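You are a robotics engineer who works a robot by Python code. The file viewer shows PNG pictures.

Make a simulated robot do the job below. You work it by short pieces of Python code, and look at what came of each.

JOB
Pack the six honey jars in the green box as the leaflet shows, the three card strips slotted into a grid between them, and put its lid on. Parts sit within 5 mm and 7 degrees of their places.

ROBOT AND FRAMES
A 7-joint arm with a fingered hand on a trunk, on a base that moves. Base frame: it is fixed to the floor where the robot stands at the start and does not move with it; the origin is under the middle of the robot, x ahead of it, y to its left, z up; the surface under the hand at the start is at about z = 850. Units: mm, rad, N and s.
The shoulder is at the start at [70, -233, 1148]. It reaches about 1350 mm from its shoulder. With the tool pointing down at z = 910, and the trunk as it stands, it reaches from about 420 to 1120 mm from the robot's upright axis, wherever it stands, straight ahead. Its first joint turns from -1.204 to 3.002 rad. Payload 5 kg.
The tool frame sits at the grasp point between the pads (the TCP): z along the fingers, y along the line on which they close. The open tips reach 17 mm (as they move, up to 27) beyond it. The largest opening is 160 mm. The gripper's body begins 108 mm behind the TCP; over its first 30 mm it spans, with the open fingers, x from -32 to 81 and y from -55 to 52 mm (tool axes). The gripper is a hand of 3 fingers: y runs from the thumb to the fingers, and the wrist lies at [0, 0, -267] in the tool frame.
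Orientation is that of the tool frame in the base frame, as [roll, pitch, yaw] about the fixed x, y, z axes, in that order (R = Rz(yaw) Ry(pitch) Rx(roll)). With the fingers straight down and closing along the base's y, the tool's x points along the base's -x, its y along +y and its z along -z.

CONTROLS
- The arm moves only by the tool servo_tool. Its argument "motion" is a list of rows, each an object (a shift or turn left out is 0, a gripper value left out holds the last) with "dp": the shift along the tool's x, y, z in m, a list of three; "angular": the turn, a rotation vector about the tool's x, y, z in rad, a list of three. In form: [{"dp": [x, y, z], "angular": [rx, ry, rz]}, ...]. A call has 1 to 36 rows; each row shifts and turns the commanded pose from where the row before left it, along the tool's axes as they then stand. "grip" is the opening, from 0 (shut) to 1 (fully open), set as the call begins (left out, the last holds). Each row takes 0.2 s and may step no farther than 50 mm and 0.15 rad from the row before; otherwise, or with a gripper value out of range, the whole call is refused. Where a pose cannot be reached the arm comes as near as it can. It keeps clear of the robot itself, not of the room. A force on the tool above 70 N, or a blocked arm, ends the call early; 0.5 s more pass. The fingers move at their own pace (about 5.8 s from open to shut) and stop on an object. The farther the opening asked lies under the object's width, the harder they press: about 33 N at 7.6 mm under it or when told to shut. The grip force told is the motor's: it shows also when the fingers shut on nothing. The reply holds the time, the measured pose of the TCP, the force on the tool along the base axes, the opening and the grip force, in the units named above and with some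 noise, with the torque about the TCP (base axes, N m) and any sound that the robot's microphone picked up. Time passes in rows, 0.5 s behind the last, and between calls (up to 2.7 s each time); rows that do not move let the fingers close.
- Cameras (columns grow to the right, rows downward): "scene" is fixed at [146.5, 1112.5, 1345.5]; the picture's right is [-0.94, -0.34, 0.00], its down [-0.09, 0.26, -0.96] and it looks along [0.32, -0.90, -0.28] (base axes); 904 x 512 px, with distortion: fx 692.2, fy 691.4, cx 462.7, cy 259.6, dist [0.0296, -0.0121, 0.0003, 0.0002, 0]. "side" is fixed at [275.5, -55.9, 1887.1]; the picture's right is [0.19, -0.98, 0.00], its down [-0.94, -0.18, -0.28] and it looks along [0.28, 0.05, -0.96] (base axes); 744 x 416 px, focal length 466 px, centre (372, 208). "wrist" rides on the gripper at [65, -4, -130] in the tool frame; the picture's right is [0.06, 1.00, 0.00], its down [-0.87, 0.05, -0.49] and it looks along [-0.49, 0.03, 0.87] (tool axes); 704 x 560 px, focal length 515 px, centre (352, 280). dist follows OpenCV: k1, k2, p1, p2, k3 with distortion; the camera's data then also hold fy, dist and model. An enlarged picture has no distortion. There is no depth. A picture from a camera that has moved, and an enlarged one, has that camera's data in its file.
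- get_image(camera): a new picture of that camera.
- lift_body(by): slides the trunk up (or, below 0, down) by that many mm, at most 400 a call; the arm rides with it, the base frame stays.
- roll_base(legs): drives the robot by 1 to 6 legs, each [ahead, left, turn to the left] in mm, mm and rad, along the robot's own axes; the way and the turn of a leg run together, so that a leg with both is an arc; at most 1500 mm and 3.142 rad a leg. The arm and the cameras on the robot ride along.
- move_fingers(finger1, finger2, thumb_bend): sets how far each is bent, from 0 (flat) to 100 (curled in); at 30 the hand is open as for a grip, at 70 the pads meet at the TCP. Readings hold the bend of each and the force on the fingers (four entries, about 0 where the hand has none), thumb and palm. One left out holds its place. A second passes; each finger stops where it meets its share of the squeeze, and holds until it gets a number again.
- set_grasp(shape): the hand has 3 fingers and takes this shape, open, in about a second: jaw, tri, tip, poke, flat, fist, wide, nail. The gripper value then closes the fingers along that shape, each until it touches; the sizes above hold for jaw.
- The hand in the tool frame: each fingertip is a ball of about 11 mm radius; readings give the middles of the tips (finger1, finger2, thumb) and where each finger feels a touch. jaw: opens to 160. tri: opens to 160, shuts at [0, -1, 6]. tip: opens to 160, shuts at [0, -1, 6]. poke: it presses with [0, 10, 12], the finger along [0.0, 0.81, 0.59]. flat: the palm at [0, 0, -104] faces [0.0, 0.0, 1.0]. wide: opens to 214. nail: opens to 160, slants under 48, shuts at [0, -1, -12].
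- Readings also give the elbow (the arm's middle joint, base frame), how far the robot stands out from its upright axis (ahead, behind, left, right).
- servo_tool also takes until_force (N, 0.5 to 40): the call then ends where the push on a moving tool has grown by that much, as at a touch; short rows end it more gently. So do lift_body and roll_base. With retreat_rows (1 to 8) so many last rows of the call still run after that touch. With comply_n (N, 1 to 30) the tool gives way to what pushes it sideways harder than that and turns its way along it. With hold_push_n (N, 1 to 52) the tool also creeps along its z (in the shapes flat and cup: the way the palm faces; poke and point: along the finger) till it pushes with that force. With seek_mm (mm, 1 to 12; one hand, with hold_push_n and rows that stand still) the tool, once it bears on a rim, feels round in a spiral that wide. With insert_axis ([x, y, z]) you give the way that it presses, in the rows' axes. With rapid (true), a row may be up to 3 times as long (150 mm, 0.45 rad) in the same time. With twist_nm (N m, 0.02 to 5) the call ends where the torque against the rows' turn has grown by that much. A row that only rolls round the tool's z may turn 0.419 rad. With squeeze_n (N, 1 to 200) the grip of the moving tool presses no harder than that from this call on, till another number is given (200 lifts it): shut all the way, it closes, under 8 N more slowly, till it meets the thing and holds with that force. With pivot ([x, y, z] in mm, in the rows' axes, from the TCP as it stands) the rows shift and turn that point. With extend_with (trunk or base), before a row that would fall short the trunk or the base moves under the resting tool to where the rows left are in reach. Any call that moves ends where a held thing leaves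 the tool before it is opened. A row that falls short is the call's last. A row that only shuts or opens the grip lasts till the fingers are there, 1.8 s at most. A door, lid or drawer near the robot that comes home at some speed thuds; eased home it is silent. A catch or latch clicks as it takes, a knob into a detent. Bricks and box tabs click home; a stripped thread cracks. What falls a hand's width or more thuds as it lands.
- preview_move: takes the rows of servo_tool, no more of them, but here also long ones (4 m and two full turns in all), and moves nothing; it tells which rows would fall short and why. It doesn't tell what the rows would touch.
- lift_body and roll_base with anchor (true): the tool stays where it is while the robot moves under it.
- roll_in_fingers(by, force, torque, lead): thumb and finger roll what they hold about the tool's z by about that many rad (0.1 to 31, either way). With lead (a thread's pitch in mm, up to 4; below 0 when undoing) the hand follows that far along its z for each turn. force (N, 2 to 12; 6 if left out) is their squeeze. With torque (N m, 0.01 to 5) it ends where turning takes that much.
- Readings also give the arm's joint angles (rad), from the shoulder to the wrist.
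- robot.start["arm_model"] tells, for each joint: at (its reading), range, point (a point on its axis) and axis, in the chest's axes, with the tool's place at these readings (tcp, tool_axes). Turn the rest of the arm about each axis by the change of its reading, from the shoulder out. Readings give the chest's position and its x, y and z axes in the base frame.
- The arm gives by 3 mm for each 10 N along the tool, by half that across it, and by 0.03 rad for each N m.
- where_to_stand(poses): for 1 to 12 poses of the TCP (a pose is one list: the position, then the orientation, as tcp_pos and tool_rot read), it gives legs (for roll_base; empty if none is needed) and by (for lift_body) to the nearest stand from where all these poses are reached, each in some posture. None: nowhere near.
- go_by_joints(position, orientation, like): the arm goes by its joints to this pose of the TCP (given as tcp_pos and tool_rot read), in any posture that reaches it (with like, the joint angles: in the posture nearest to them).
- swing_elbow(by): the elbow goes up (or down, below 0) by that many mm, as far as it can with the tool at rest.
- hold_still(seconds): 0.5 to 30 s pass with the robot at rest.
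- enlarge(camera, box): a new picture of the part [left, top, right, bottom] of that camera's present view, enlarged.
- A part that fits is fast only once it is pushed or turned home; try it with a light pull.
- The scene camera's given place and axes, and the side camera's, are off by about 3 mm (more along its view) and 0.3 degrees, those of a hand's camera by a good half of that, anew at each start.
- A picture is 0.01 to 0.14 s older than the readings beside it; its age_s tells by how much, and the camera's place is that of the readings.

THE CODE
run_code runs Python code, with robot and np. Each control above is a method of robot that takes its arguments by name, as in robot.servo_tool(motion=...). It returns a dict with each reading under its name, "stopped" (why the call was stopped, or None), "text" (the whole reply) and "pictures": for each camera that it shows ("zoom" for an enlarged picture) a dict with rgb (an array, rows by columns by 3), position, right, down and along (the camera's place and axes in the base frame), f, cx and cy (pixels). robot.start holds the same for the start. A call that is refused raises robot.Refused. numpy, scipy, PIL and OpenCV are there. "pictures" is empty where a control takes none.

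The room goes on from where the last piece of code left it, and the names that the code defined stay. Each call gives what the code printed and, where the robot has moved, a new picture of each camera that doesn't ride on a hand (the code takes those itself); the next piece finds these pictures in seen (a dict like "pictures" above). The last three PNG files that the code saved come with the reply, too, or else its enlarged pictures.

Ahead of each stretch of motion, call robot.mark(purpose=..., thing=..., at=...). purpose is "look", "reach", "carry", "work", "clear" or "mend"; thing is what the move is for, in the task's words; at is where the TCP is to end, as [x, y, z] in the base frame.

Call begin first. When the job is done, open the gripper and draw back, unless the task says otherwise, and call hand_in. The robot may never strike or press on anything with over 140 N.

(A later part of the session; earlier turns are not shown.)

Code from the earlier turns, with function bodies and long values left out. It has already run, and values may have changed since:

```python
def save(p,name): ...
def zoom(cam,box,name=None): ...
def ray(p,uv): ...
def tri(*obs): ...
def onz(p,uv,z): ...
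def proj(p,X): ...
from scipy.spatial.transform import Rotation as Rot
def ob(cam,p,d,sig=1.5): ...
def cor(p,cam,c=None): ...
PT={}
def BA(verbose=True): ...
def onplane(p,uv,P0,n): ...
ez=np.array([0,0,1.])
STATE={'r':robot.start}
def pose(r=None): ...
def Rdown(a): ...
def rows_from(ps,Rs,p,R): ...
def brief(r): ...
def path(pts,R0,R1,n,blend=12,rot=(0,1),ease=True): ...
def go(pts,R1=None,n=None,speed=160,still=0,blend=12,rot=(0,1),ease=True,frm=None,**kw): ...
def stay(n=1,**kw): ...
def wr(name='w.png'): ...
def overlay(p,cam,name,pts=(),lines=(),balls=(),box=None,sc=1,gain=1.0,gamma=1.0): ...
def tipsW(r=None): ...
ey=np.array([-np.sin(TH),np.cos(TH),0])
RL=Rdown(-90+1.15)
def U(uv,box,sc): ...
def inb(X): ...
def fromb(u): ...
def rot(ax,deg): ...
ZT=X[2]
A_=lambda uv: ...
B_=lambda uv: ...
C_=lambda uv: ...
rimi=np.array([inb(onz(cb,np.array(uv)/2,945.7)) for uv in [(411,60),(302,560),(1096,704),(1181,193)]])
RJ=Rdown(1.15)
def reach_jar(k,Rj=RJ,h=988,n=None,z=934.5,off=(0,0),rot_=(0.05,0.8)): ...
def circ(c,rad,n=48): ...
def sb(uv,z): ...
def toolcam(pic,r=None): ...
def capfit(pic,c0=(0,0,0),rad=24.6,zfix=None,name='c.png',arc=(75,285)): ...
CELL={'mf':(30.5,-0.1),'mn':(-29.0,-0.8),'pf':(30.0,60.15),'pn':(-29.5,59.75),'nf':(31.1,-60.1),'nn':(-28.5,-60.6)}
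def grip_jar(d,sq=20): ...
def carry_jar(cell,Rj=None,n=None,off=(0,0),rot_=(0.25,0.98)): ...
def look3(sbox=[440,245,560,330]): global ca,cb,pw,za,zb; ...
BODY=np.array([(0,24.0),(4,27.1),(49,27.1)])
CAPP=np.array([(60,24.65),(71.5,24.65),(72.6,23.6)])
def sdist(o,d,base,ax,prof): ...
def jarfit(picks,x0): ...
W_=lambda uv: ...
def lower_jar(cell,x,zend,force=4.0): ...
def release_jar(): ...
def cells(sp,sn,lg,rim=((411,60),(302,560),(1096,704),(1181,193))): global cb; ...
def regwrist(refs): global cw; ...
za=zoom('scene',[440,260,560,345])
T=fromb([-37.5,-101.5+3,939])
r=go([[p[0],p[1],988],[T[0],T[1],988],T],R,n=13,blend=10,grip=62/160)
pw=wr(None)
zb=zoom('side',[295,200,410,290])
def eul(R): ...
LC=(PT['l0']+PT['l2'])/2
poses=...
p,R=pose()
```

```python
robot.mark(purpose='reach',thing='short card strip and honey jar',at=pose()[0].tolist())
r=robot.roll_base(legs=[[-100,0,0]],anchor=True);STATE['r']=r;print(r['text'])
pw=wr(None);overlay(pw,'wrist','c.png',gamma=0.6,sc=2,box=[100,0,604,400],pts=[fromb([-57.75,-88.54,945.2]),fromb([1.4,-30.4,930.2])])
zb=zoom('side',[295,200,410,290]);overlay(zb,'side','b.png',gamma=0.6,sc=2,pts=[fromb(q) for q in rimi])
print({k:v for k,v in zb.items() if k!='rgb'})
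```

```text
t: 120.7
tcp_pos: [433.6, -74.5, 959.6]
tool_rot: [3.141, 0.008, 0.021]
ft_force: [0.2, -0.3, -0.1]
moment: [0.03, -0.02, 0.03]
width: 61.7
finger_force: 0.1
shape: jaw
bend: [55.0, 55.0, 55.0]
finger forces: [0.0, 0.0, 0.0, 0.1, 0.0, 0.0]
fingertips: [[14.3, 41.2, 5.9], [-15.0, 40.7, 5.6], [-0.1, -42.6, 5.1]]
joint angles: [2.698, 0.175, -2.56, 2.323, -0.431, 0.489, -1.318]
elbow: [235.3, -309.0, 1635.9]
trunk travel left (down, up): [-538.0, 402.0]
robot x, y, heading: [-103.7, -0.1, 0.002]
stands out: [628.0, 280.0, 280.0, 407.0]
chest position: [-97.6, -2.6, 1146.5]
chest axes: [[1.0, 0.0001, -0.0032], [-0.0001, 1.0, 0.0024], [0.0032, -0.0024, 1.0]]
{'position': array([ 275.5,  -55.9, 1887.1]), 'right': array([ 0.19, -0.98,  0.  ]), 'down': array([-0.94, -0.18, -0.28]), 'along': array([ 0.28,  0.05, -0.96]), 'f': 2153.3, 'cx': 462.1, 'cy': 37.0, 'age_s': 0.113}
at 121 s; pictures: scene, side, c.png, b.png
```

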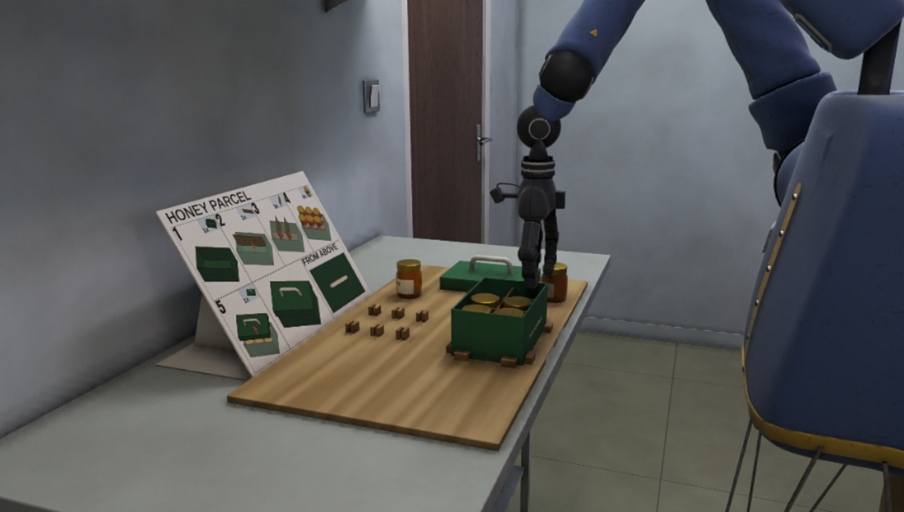

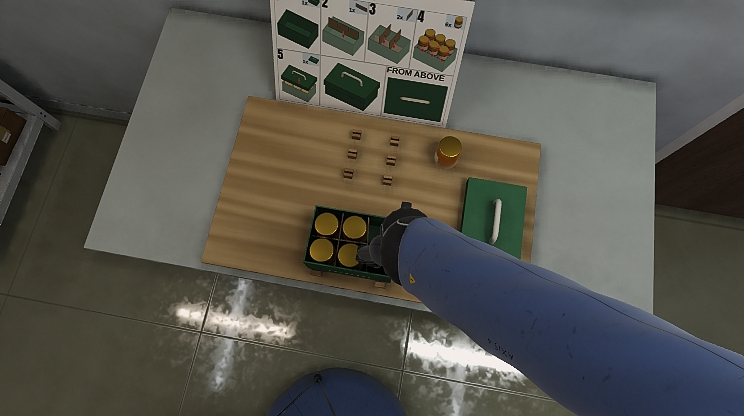

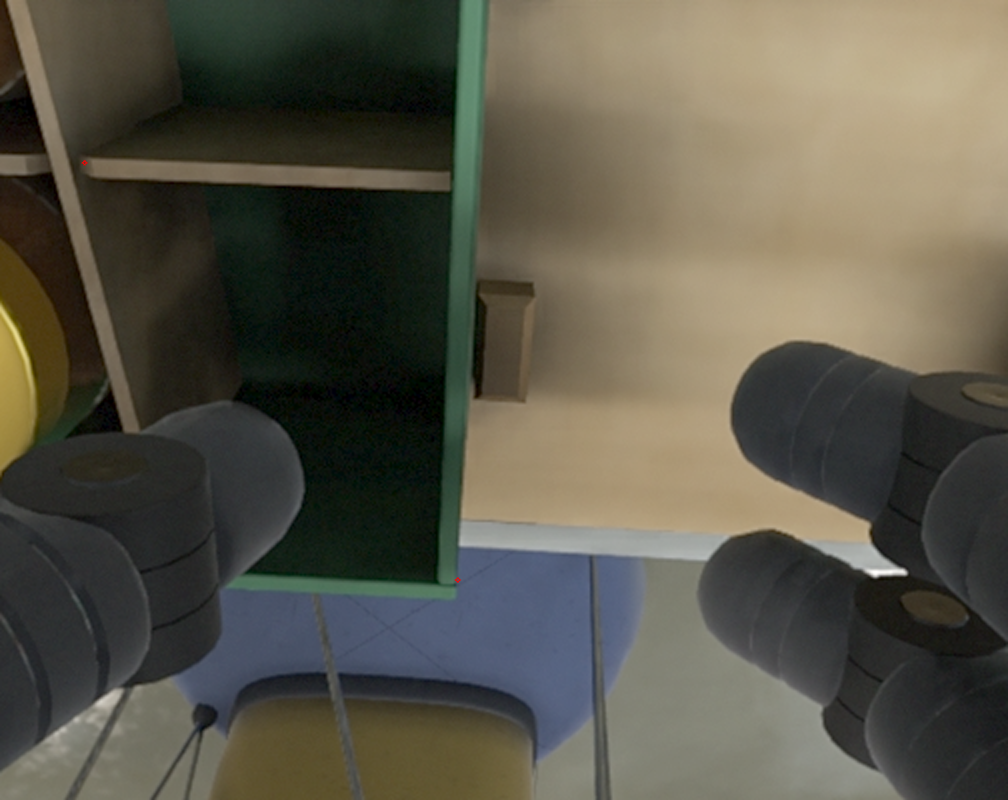

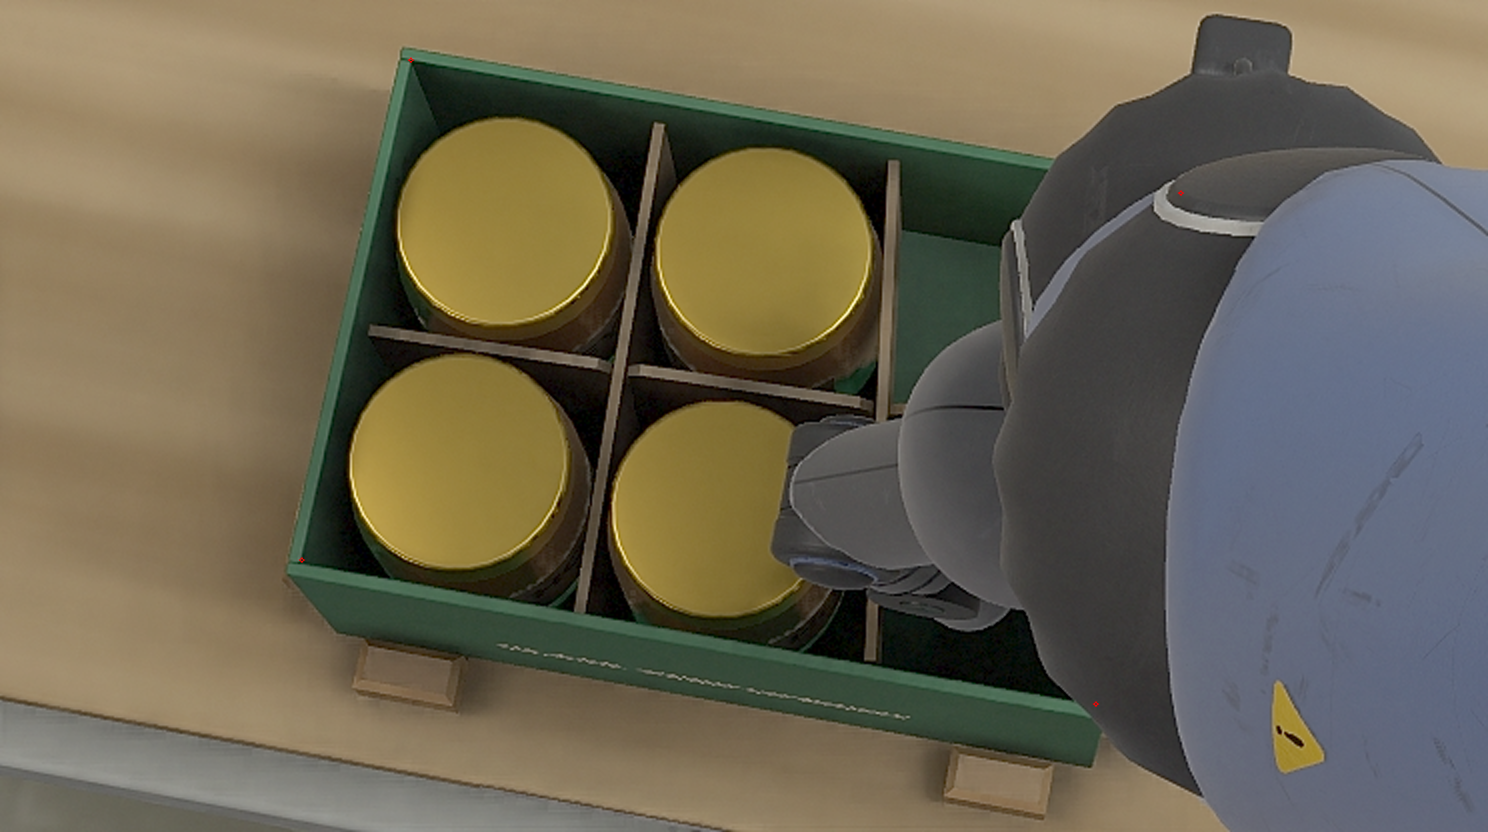

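```python
p,R=pose()
P1=p+[1.5,0,-20.5];P2=P1+11.5*ey
pv=robot.preview_move(motion=rows_from([P1,P2,P1+[0,0,45],np.array([433,-218,988.]),np.array([433,-218,934.]),np.array([433,-218,1040.]),np.array([443,-34,1040.]),np.array([443,-34,962.])],[R]*8,p,R))['text'];print(pv)
assert 'every row' in pv
r=go([P1,P2],R,n=9,blend=2.5,until_force=5)
pw=wr(None);overlay(pw,'wrist','c.png',gamma=0.6,sc=2,box=[0,0,504,400])
zb=zoom('side',[295,200,410,290]);overlay(zb,'side','b.png',gamma=0.6,sc=2)
```

```text
every row is in reach
fingertips at the last pose, as now bent (base frame): [[461.0, -75.0, 957.0], [431.0, -76.0, 957.0], [444.0, 8.0, 957.0]]
t 123.0 stop None p [436.8 -63.7 940.9] head 1.20 zaxis [-0.008, -0.0008, -1.0] F [0.7, 0.3, 0.0] M [0.01, 0.0, -0.02] w 61.7 ff 0.0
   tips [[14.3, 41.2, 5.9], [-15.0, 40.7, 5.6], [-0.1, -42.6, 5.1]] forces [0.0, 0.0, 0.0, 0.0, 0.0, 0.0] q [2.506, 0.321, -2.328, 2.314, -0.73, 0.429, -1.335]
at 123 s; pictures: scene, side, c.png, b.png
```

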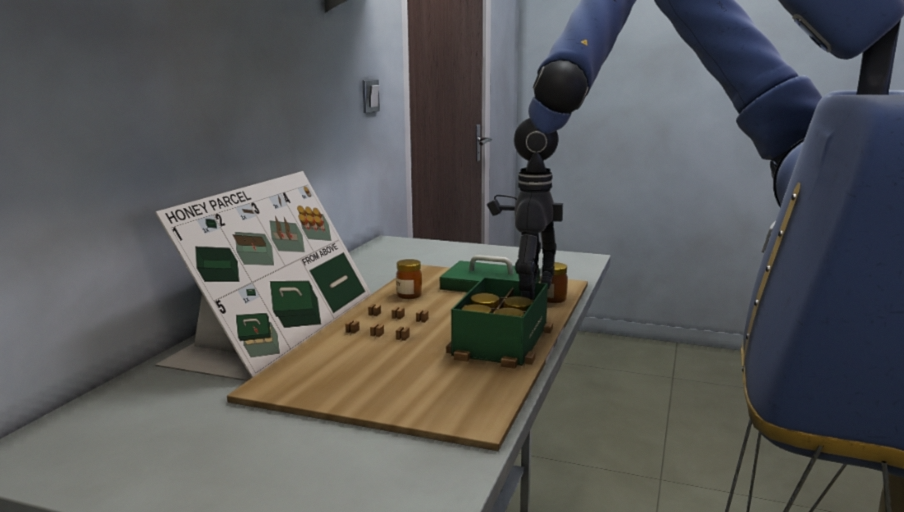

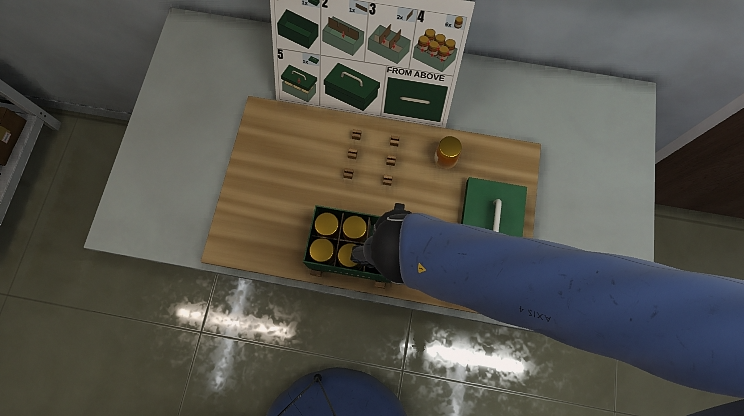

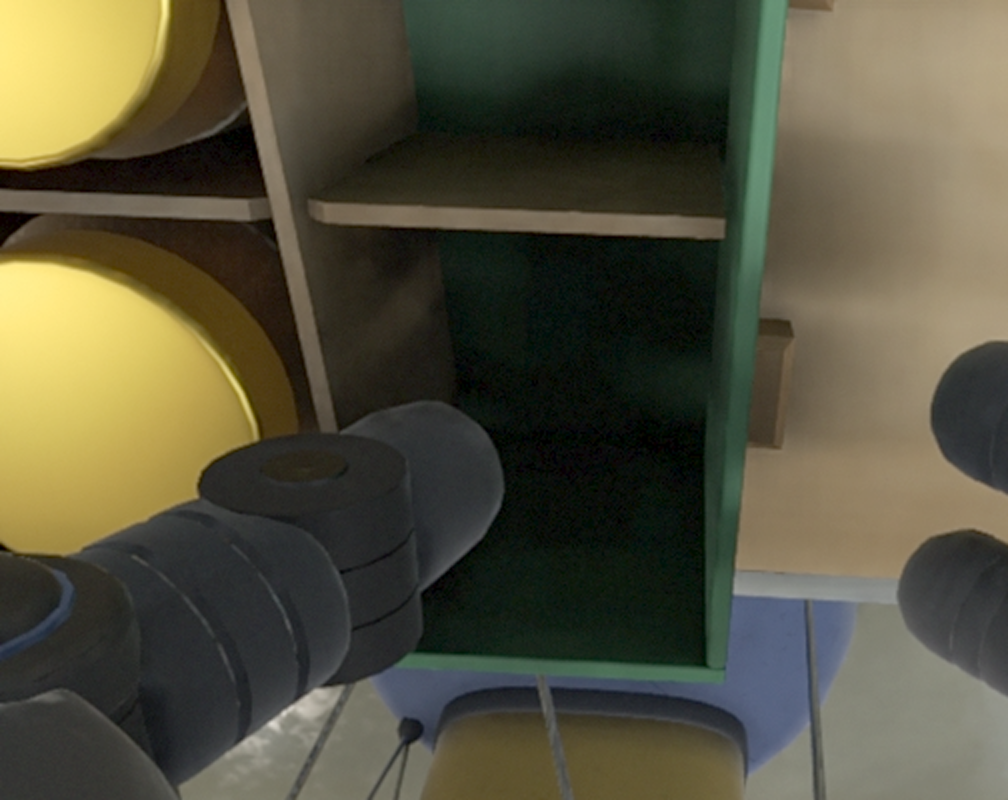

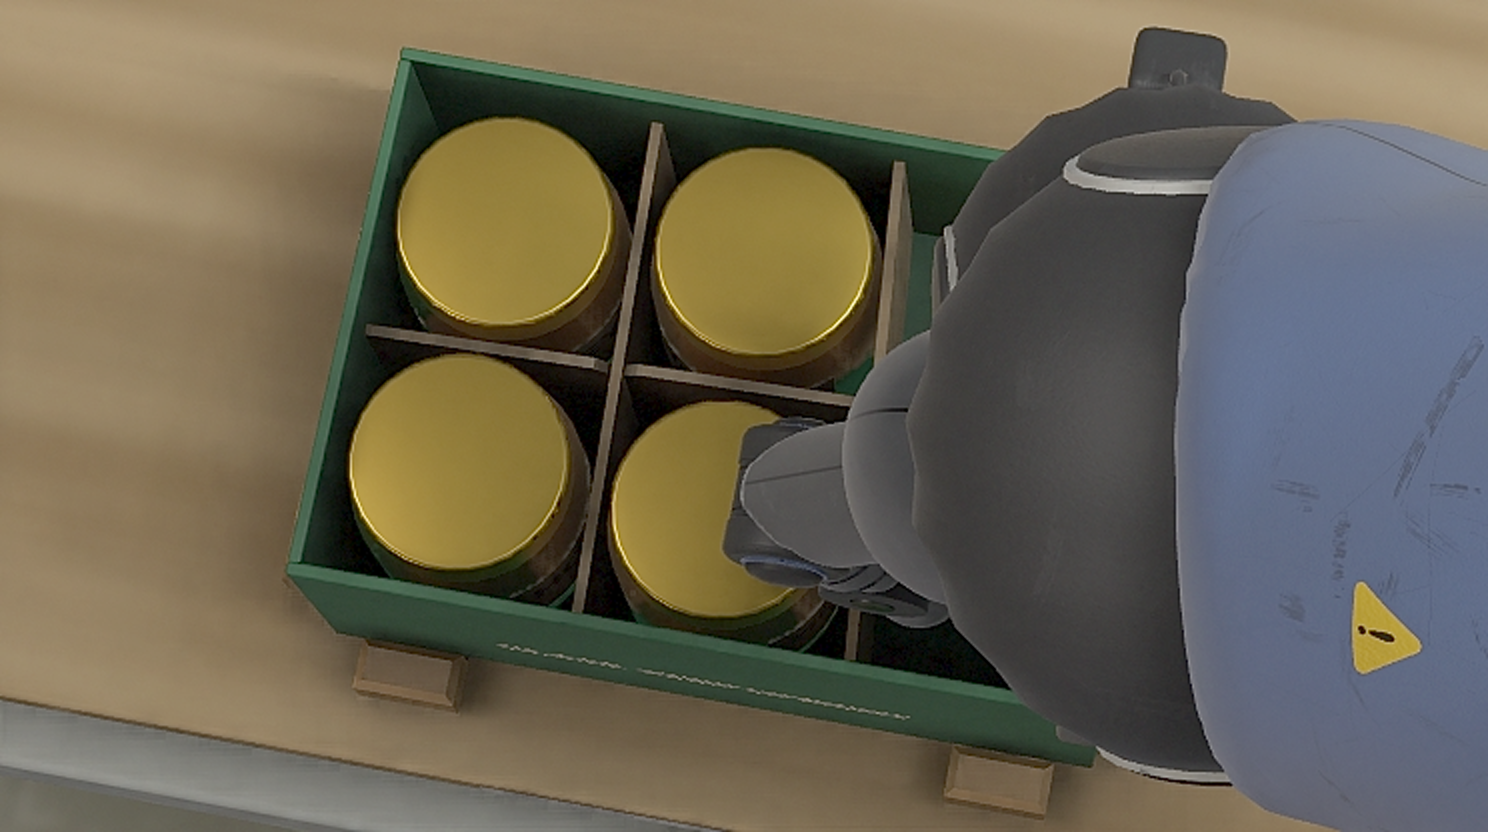

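```python
p,R=pose()
r=go([p+2.8*ey],R,n=2,until_force=5)
zb=zoom('side',[295,200,410,290]);overlay(zb,'side','a.png',gamma=0.6,sc=2)
p,R=pose();J=PT['F'];G=np.array([J[0]+0.5,J[1]+2.5,934.5])-1.3*RJ[:,1]
robot.mark(purpose='reach',thing='honey jar',at=G.tolist())
r=go([p-6*ey+[0,0,4],p-9*ey+[0,0,48],[G[0],G[1],988],G],RJ,n=14,blend=5)
print([l for l in r['text'].split('\n') if 'reach' in l])
pw=wr(None);cg=capfit(pw)
zb=zoom('side',[295,200,410,290]);overlay(zb,'side','b.png',gamma=0.6,sc=2)
```

```text
t 124.0 stop None p [435.3 -61.2 939.9] head 1.20 zaxis [-0.008, -0.0008, -1.0] F [-0.7, 0.5, 0.0] M [0.0, 0.03, 0.0] w 61.7 ff 0.0
   tips [[14.3, 41.2, 5.9], [-15.0, 40.7, 5.6], [-0.1, -42.6, 5.1]] forces [0.1, 0.1, 0.0, 0.0, 0.0, 0.1] q [2.466, 0.349, -2.271, 2.313, -0.794, 0.424, -1.337]
t 127.2 stop None p [ 433.8 -219.1  934. ] head 1.32 zaxis [-0.0039, -0.0037, -1.0] F [-0.4, 0.6, -0.7] M [-0.01, -0.01, -0.03] w 61.7 ff 0.0
   tips [[14.3, 41.2, 5.9], [-15.0, 40.7, 5.6], [-0.1, -42.6, 5.1]] forces [0.1, 0.0, 0.1, 0.0, 0.1, 0.0] q [2.384, 0.742, -2.211, 2.382, -1.134, 0.365, -1.635]
[]
cap in tool [-4.36 -0.02 -0.19] med res 0.07
at 127 s; pictures: scene, side, a.png, c.png, b.png
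```

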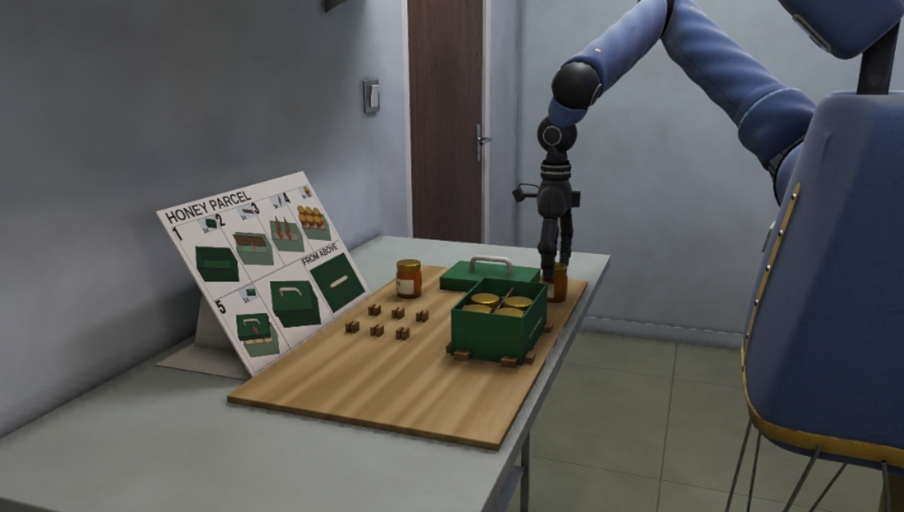

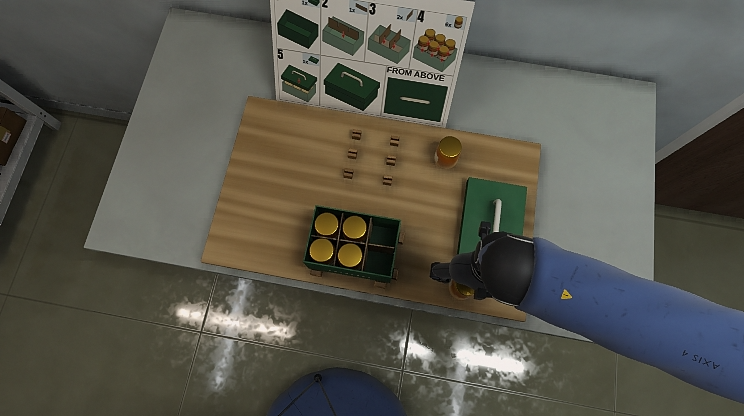

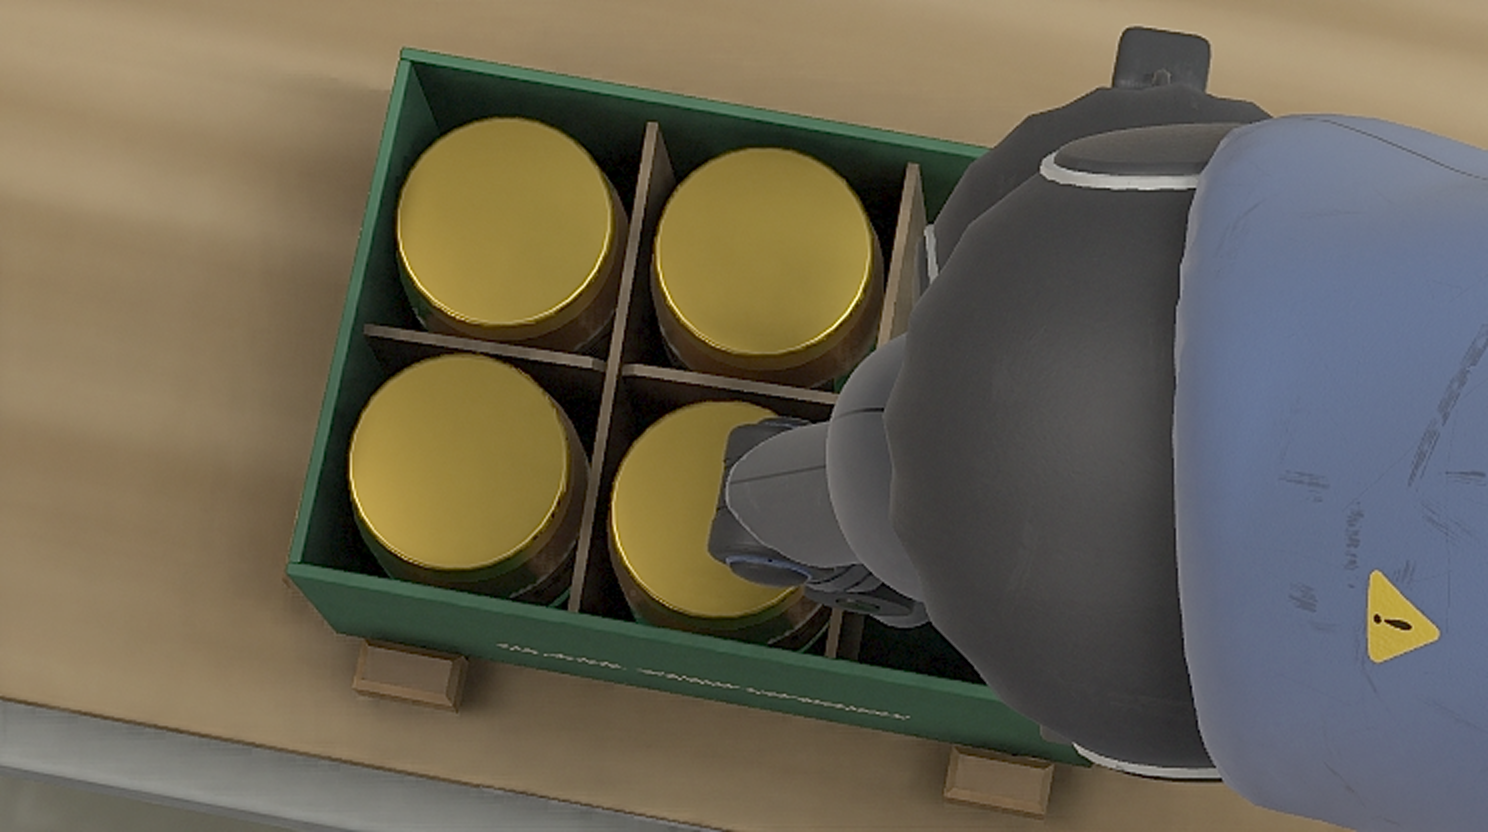

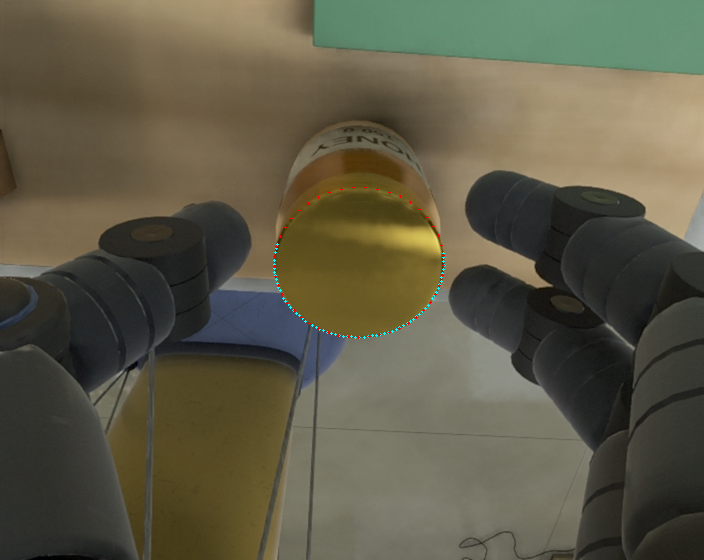

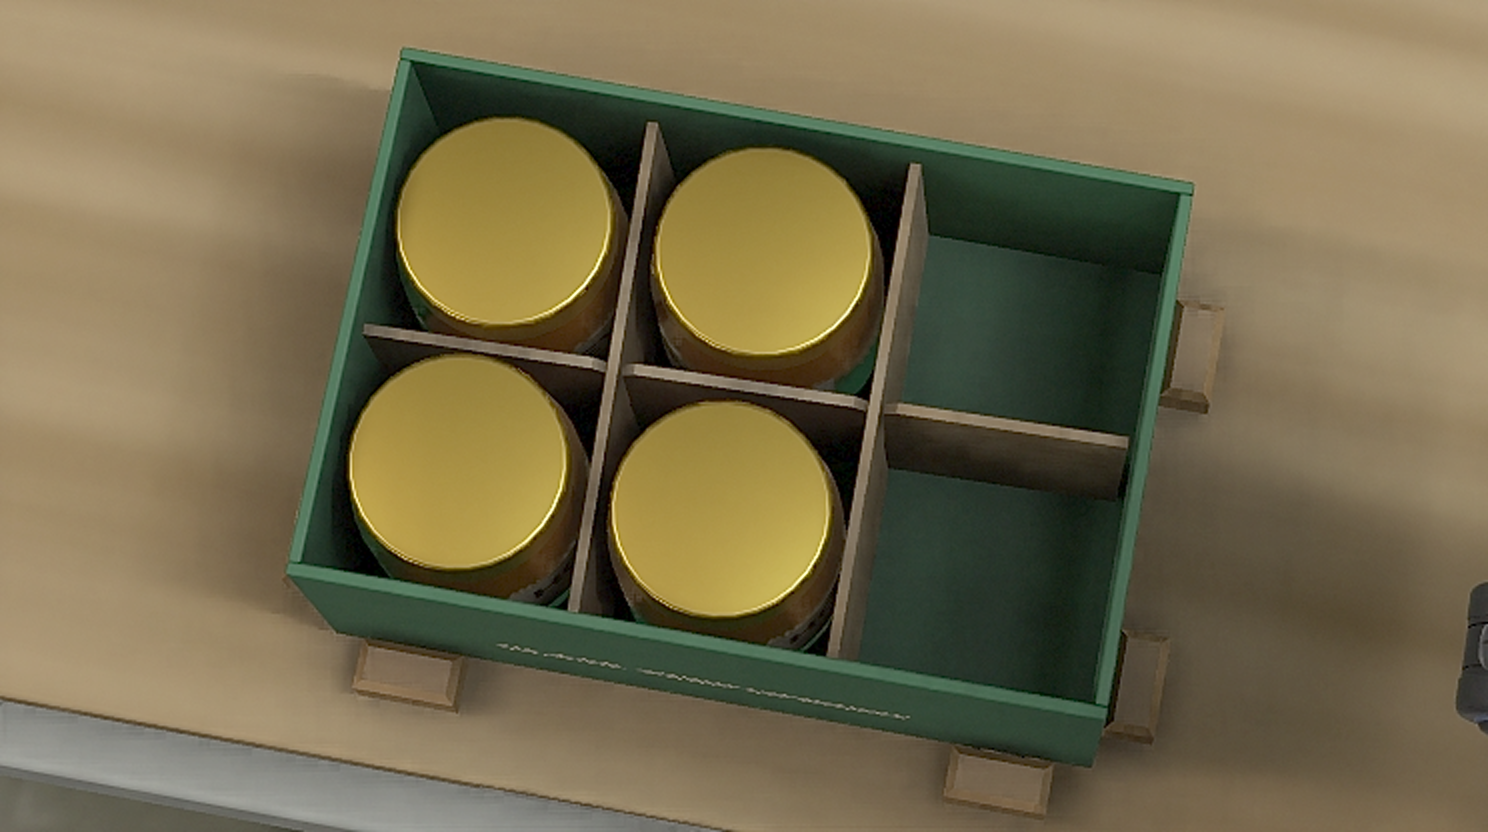

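```python
cells(((653,123),(574,608)),((916,165),(832,654)),((364,329),(1128,441)))
LP=np.r_[sb((364,329),ZT),ZT];LN=np.r_[sb((1128,441),ZT),ZT];print(LP,LN,'bottom near face',sb((890,467),866),sb((1117,499),866))
r=grip_jar(cg-[-0.5,0.9,0.2])
assert min(r['finger forces'][0],r['finger forces'][1],r['finger forces'][4])>3
p,R=pose();Rn=rot(ez,-90)@R
pv=robot.preview_move(motion=rows_from([p+[0,0,106],fromb([31,-60,1040]),fromb([31,-60,960])],[R,Rn,Rn],p,R))['text'];print(pv);assert 'every row' in pv
r=carry_jar('nf',Rj=Rn,n=22,off=(0.5,1.0),rot_=(0.2,0.99))
look3([440,235,560,320])
```

```text
pf [29.87 61.2 ] size 58.2 55.1
pn [-29.58  59.91] size 55.7 57.2
mf [30.76  2.14] size 56.4 58.0
mn [-28.76   0.55] size 57.6 56.5
nf [ 31.65 -58.87] size 54.7 59.0
nn [-27.94 -59.34] size 59.5 58.3
[ -1.3   88.5  931.65] [  3.82 -86.   931.65] bottom near face [  1.19 -31.5 ] [  3.14 -86.36]
t 129.0 stop None p [ 430.8 -218.4  935.8] head 1.32 zaxis [-0.002, -0.0016, -1.0] F [-0.1, -0.2, 0.5] M [0.0, 0.0, -0.02] w 42.0 ff 20.5
   tips [[15.5, 31.7, 5.6], [-14.9, 31.4, 5.4], [0.4, -31.2, 3.7]] forces [9.0, 7.9, 0.0, 0.0, 17.4, 0.0] q [2.388, 0.744, -2.206, 2.393, -1.134, 0.365, -1.625]
    touch: [[12.1, 24.6, 6.8], [-11.1, 24.6, 6.1], [1.3, -21.4, 5.4]]
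every row is in reach
fingertips at the last pose, as now bent (base frame): [[472.0, -50.0, 953.0], [472.0, -20.0, 953.0], [534.0, -34.0, 955.0]]
t 133.8 stop None p [ 504.3  -30.2 1023.6] head -88.75 zaxis [0.0056, 0.0011, -1.0] F [-0.2, 0.5, -3.1] M [0.0, -0.04, -0.02] w 42.0 ff 19.7
   tips [[15.5, 31.7, 5.6], [-14.9, 31.4, 5.4], [0.4, -31.2, 3.7]] forces [9.0, 7.9, 0.1, 0.1, 17.4, 0.0] q [2.328, 0.417, -1.976, 2.103, -1.155, 0.543, 0.068]
    touch: [[12.5, 23.1, 5.6], [-11.0, 23.8, 6.3], [1.2, -21.9, 4.6]]
at 134 s; pictures: scene, side, a.png, b.png, c.png
```

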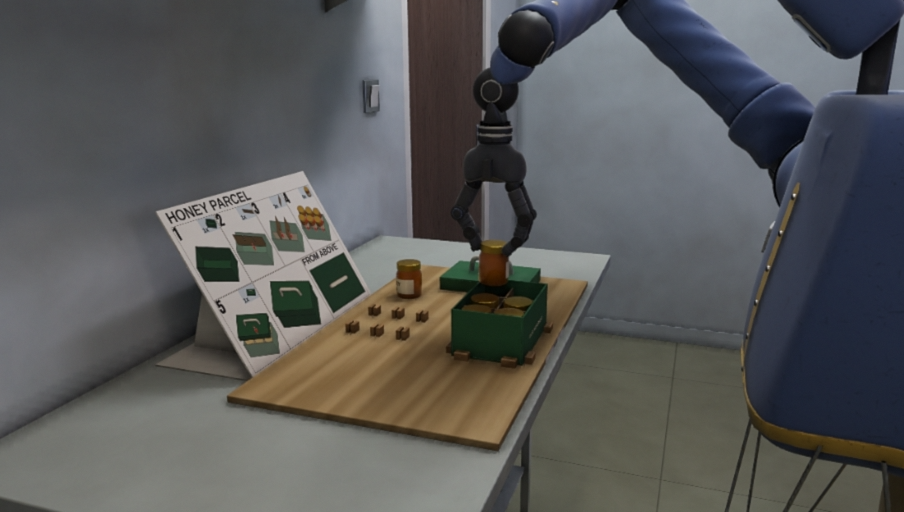

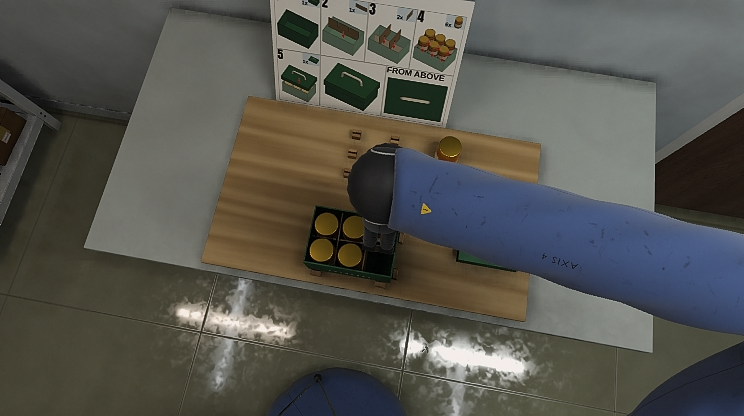

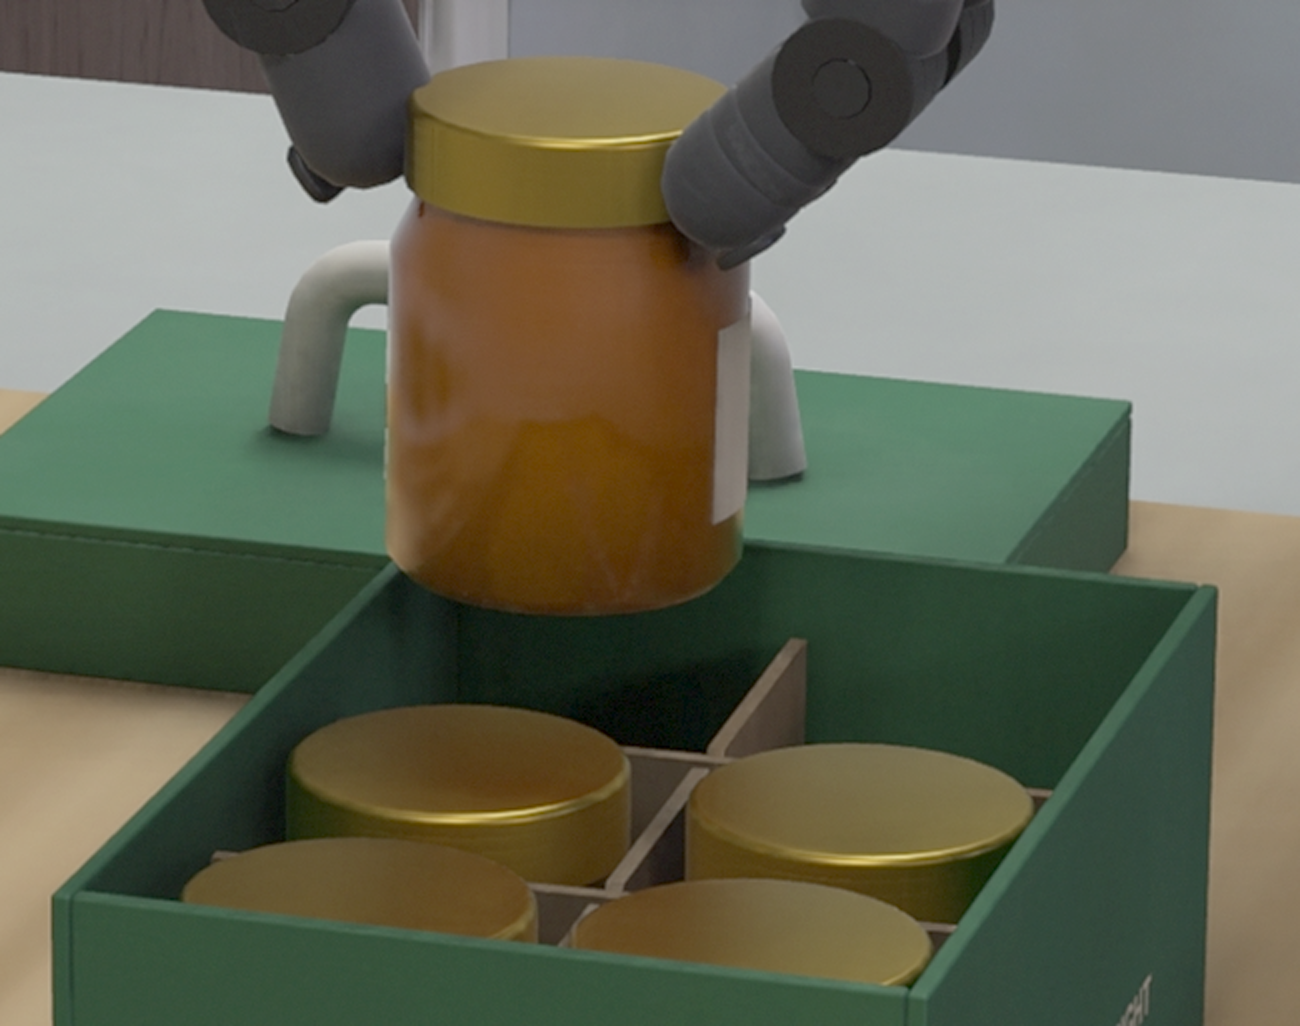

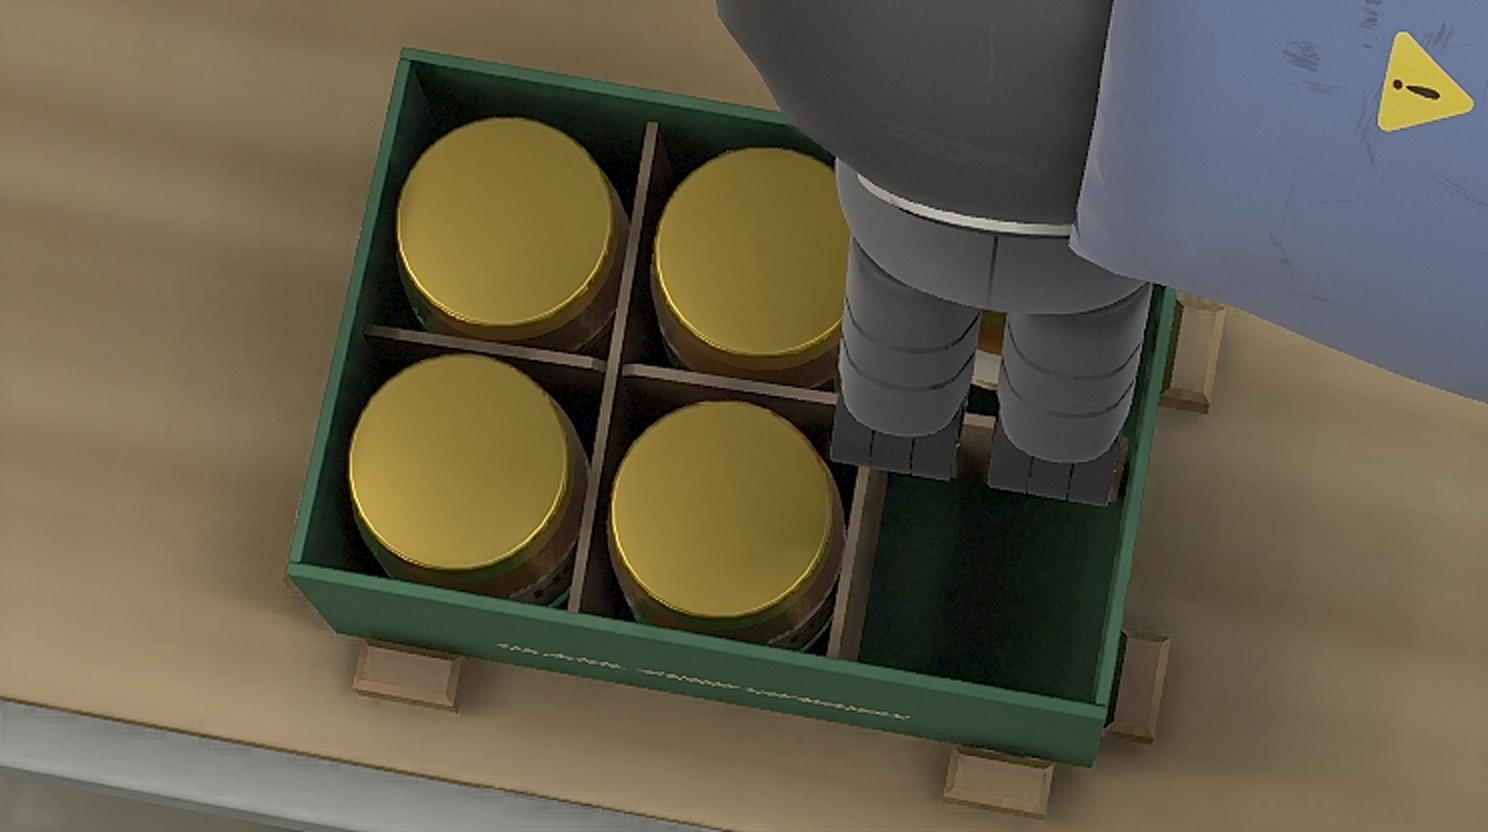

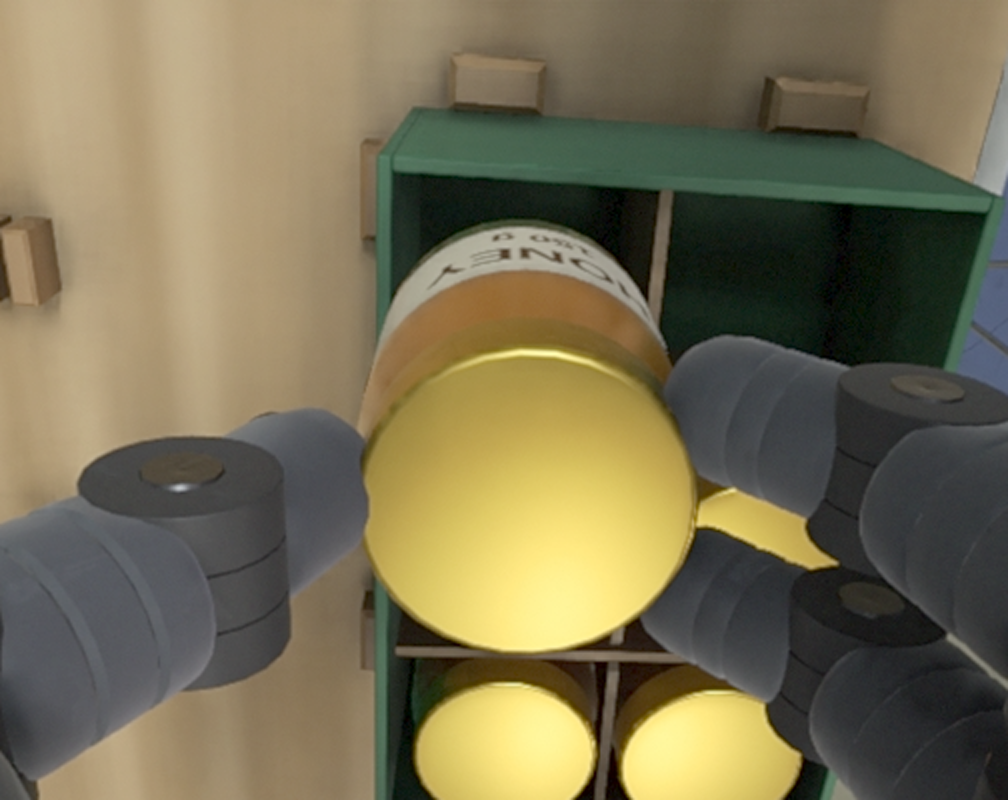

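```python
regwrist([((392,170),(58.99,-88.31,945.7)),((988,212),(-57.75,-88.54,945.7)),((396,651),np.r_[sb((653,123),ZT),ZT])])
pkS=[(A_(u),BODY) for u in [(388,280),(387,540),(751,290),(743,540),(565,614)]]+[(A_(u),CAPP) for u in [(406,165),(570,57)]]
pkB=[(B_(u),BODY) for u in [(985,390)]]
pkW=[(W_(u),BODY) for u in [(515,219),(440,246),(403,288),(374,362),(590,242),(630,283),(662,345)]]+[(W_(u),CAPP) for u in [(530,654),(698,495),(400,597),(640,612)]]
x0=[32,-56,952,0,0]
jarfit(pkW,x0);x=jarfit(pkS+pkW+pkB,x0);print(inb(pose()[0]))
```

```text
wrist shift [-0.69 -1.91  0.47] res [ 0.1  0.3  0.1 -0.1 -0.2 -0.5]
jar base [ 32.55 -55.13 950.33] top minus base [-1.12 -0.11] res [ 0.5  0.  -0.4  0.1 -0.  -0.3  0.   0.5 -0.1 -0.5 -0. ]
jar base [ 32.46 -55.22 950.38] top minus base [-0.83  0.3 ] res [ 0.1 -0.2 -0.1 -0.3  0.1  0.2  0.1  0.5  0.  -0.3  0.1 -0.1 -0.4  0.1  0.2  0.2 -0.8 -0.1  0.6]
[  32.64  -54.16 1023.6 ]
at 134 s; pictures: none, as the robot has not moved
```

```python
CELL['nf']=(31.1,-59.2)
r=lower_jar('nf',[32.5,-55.2,950.4,0,0],934.5)
look3([440,235,560,320])
```

```text
t 135.2 stop None p [ 503.6  -36.9 1007.9] head -88.58 zaxis [-0.0026, -0.0001, -1.0] F [0.0, -0.3, -2.1] M [0.02, 0.02, 0.01] w 42.0 ff 20.3
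   tips [[15.5, 31.7, 5.6], [-14.9, 31.4, 5.4], [0.4, -31.2, 3.7]] forces [9.0, 7.8, 0.0, 0.1, 17.3, 0.1] q [2.309, 0.424, -1.983, 2.115, -1.152, 0.525, 0.066]
    touch: [[11.7, 24.0, 5.8], [-11.6, 23.6, 5.7], [1.0, -21.2, 5.3]]
at 135 s; pictures: scene, side, a.png, b.png, c.png
```

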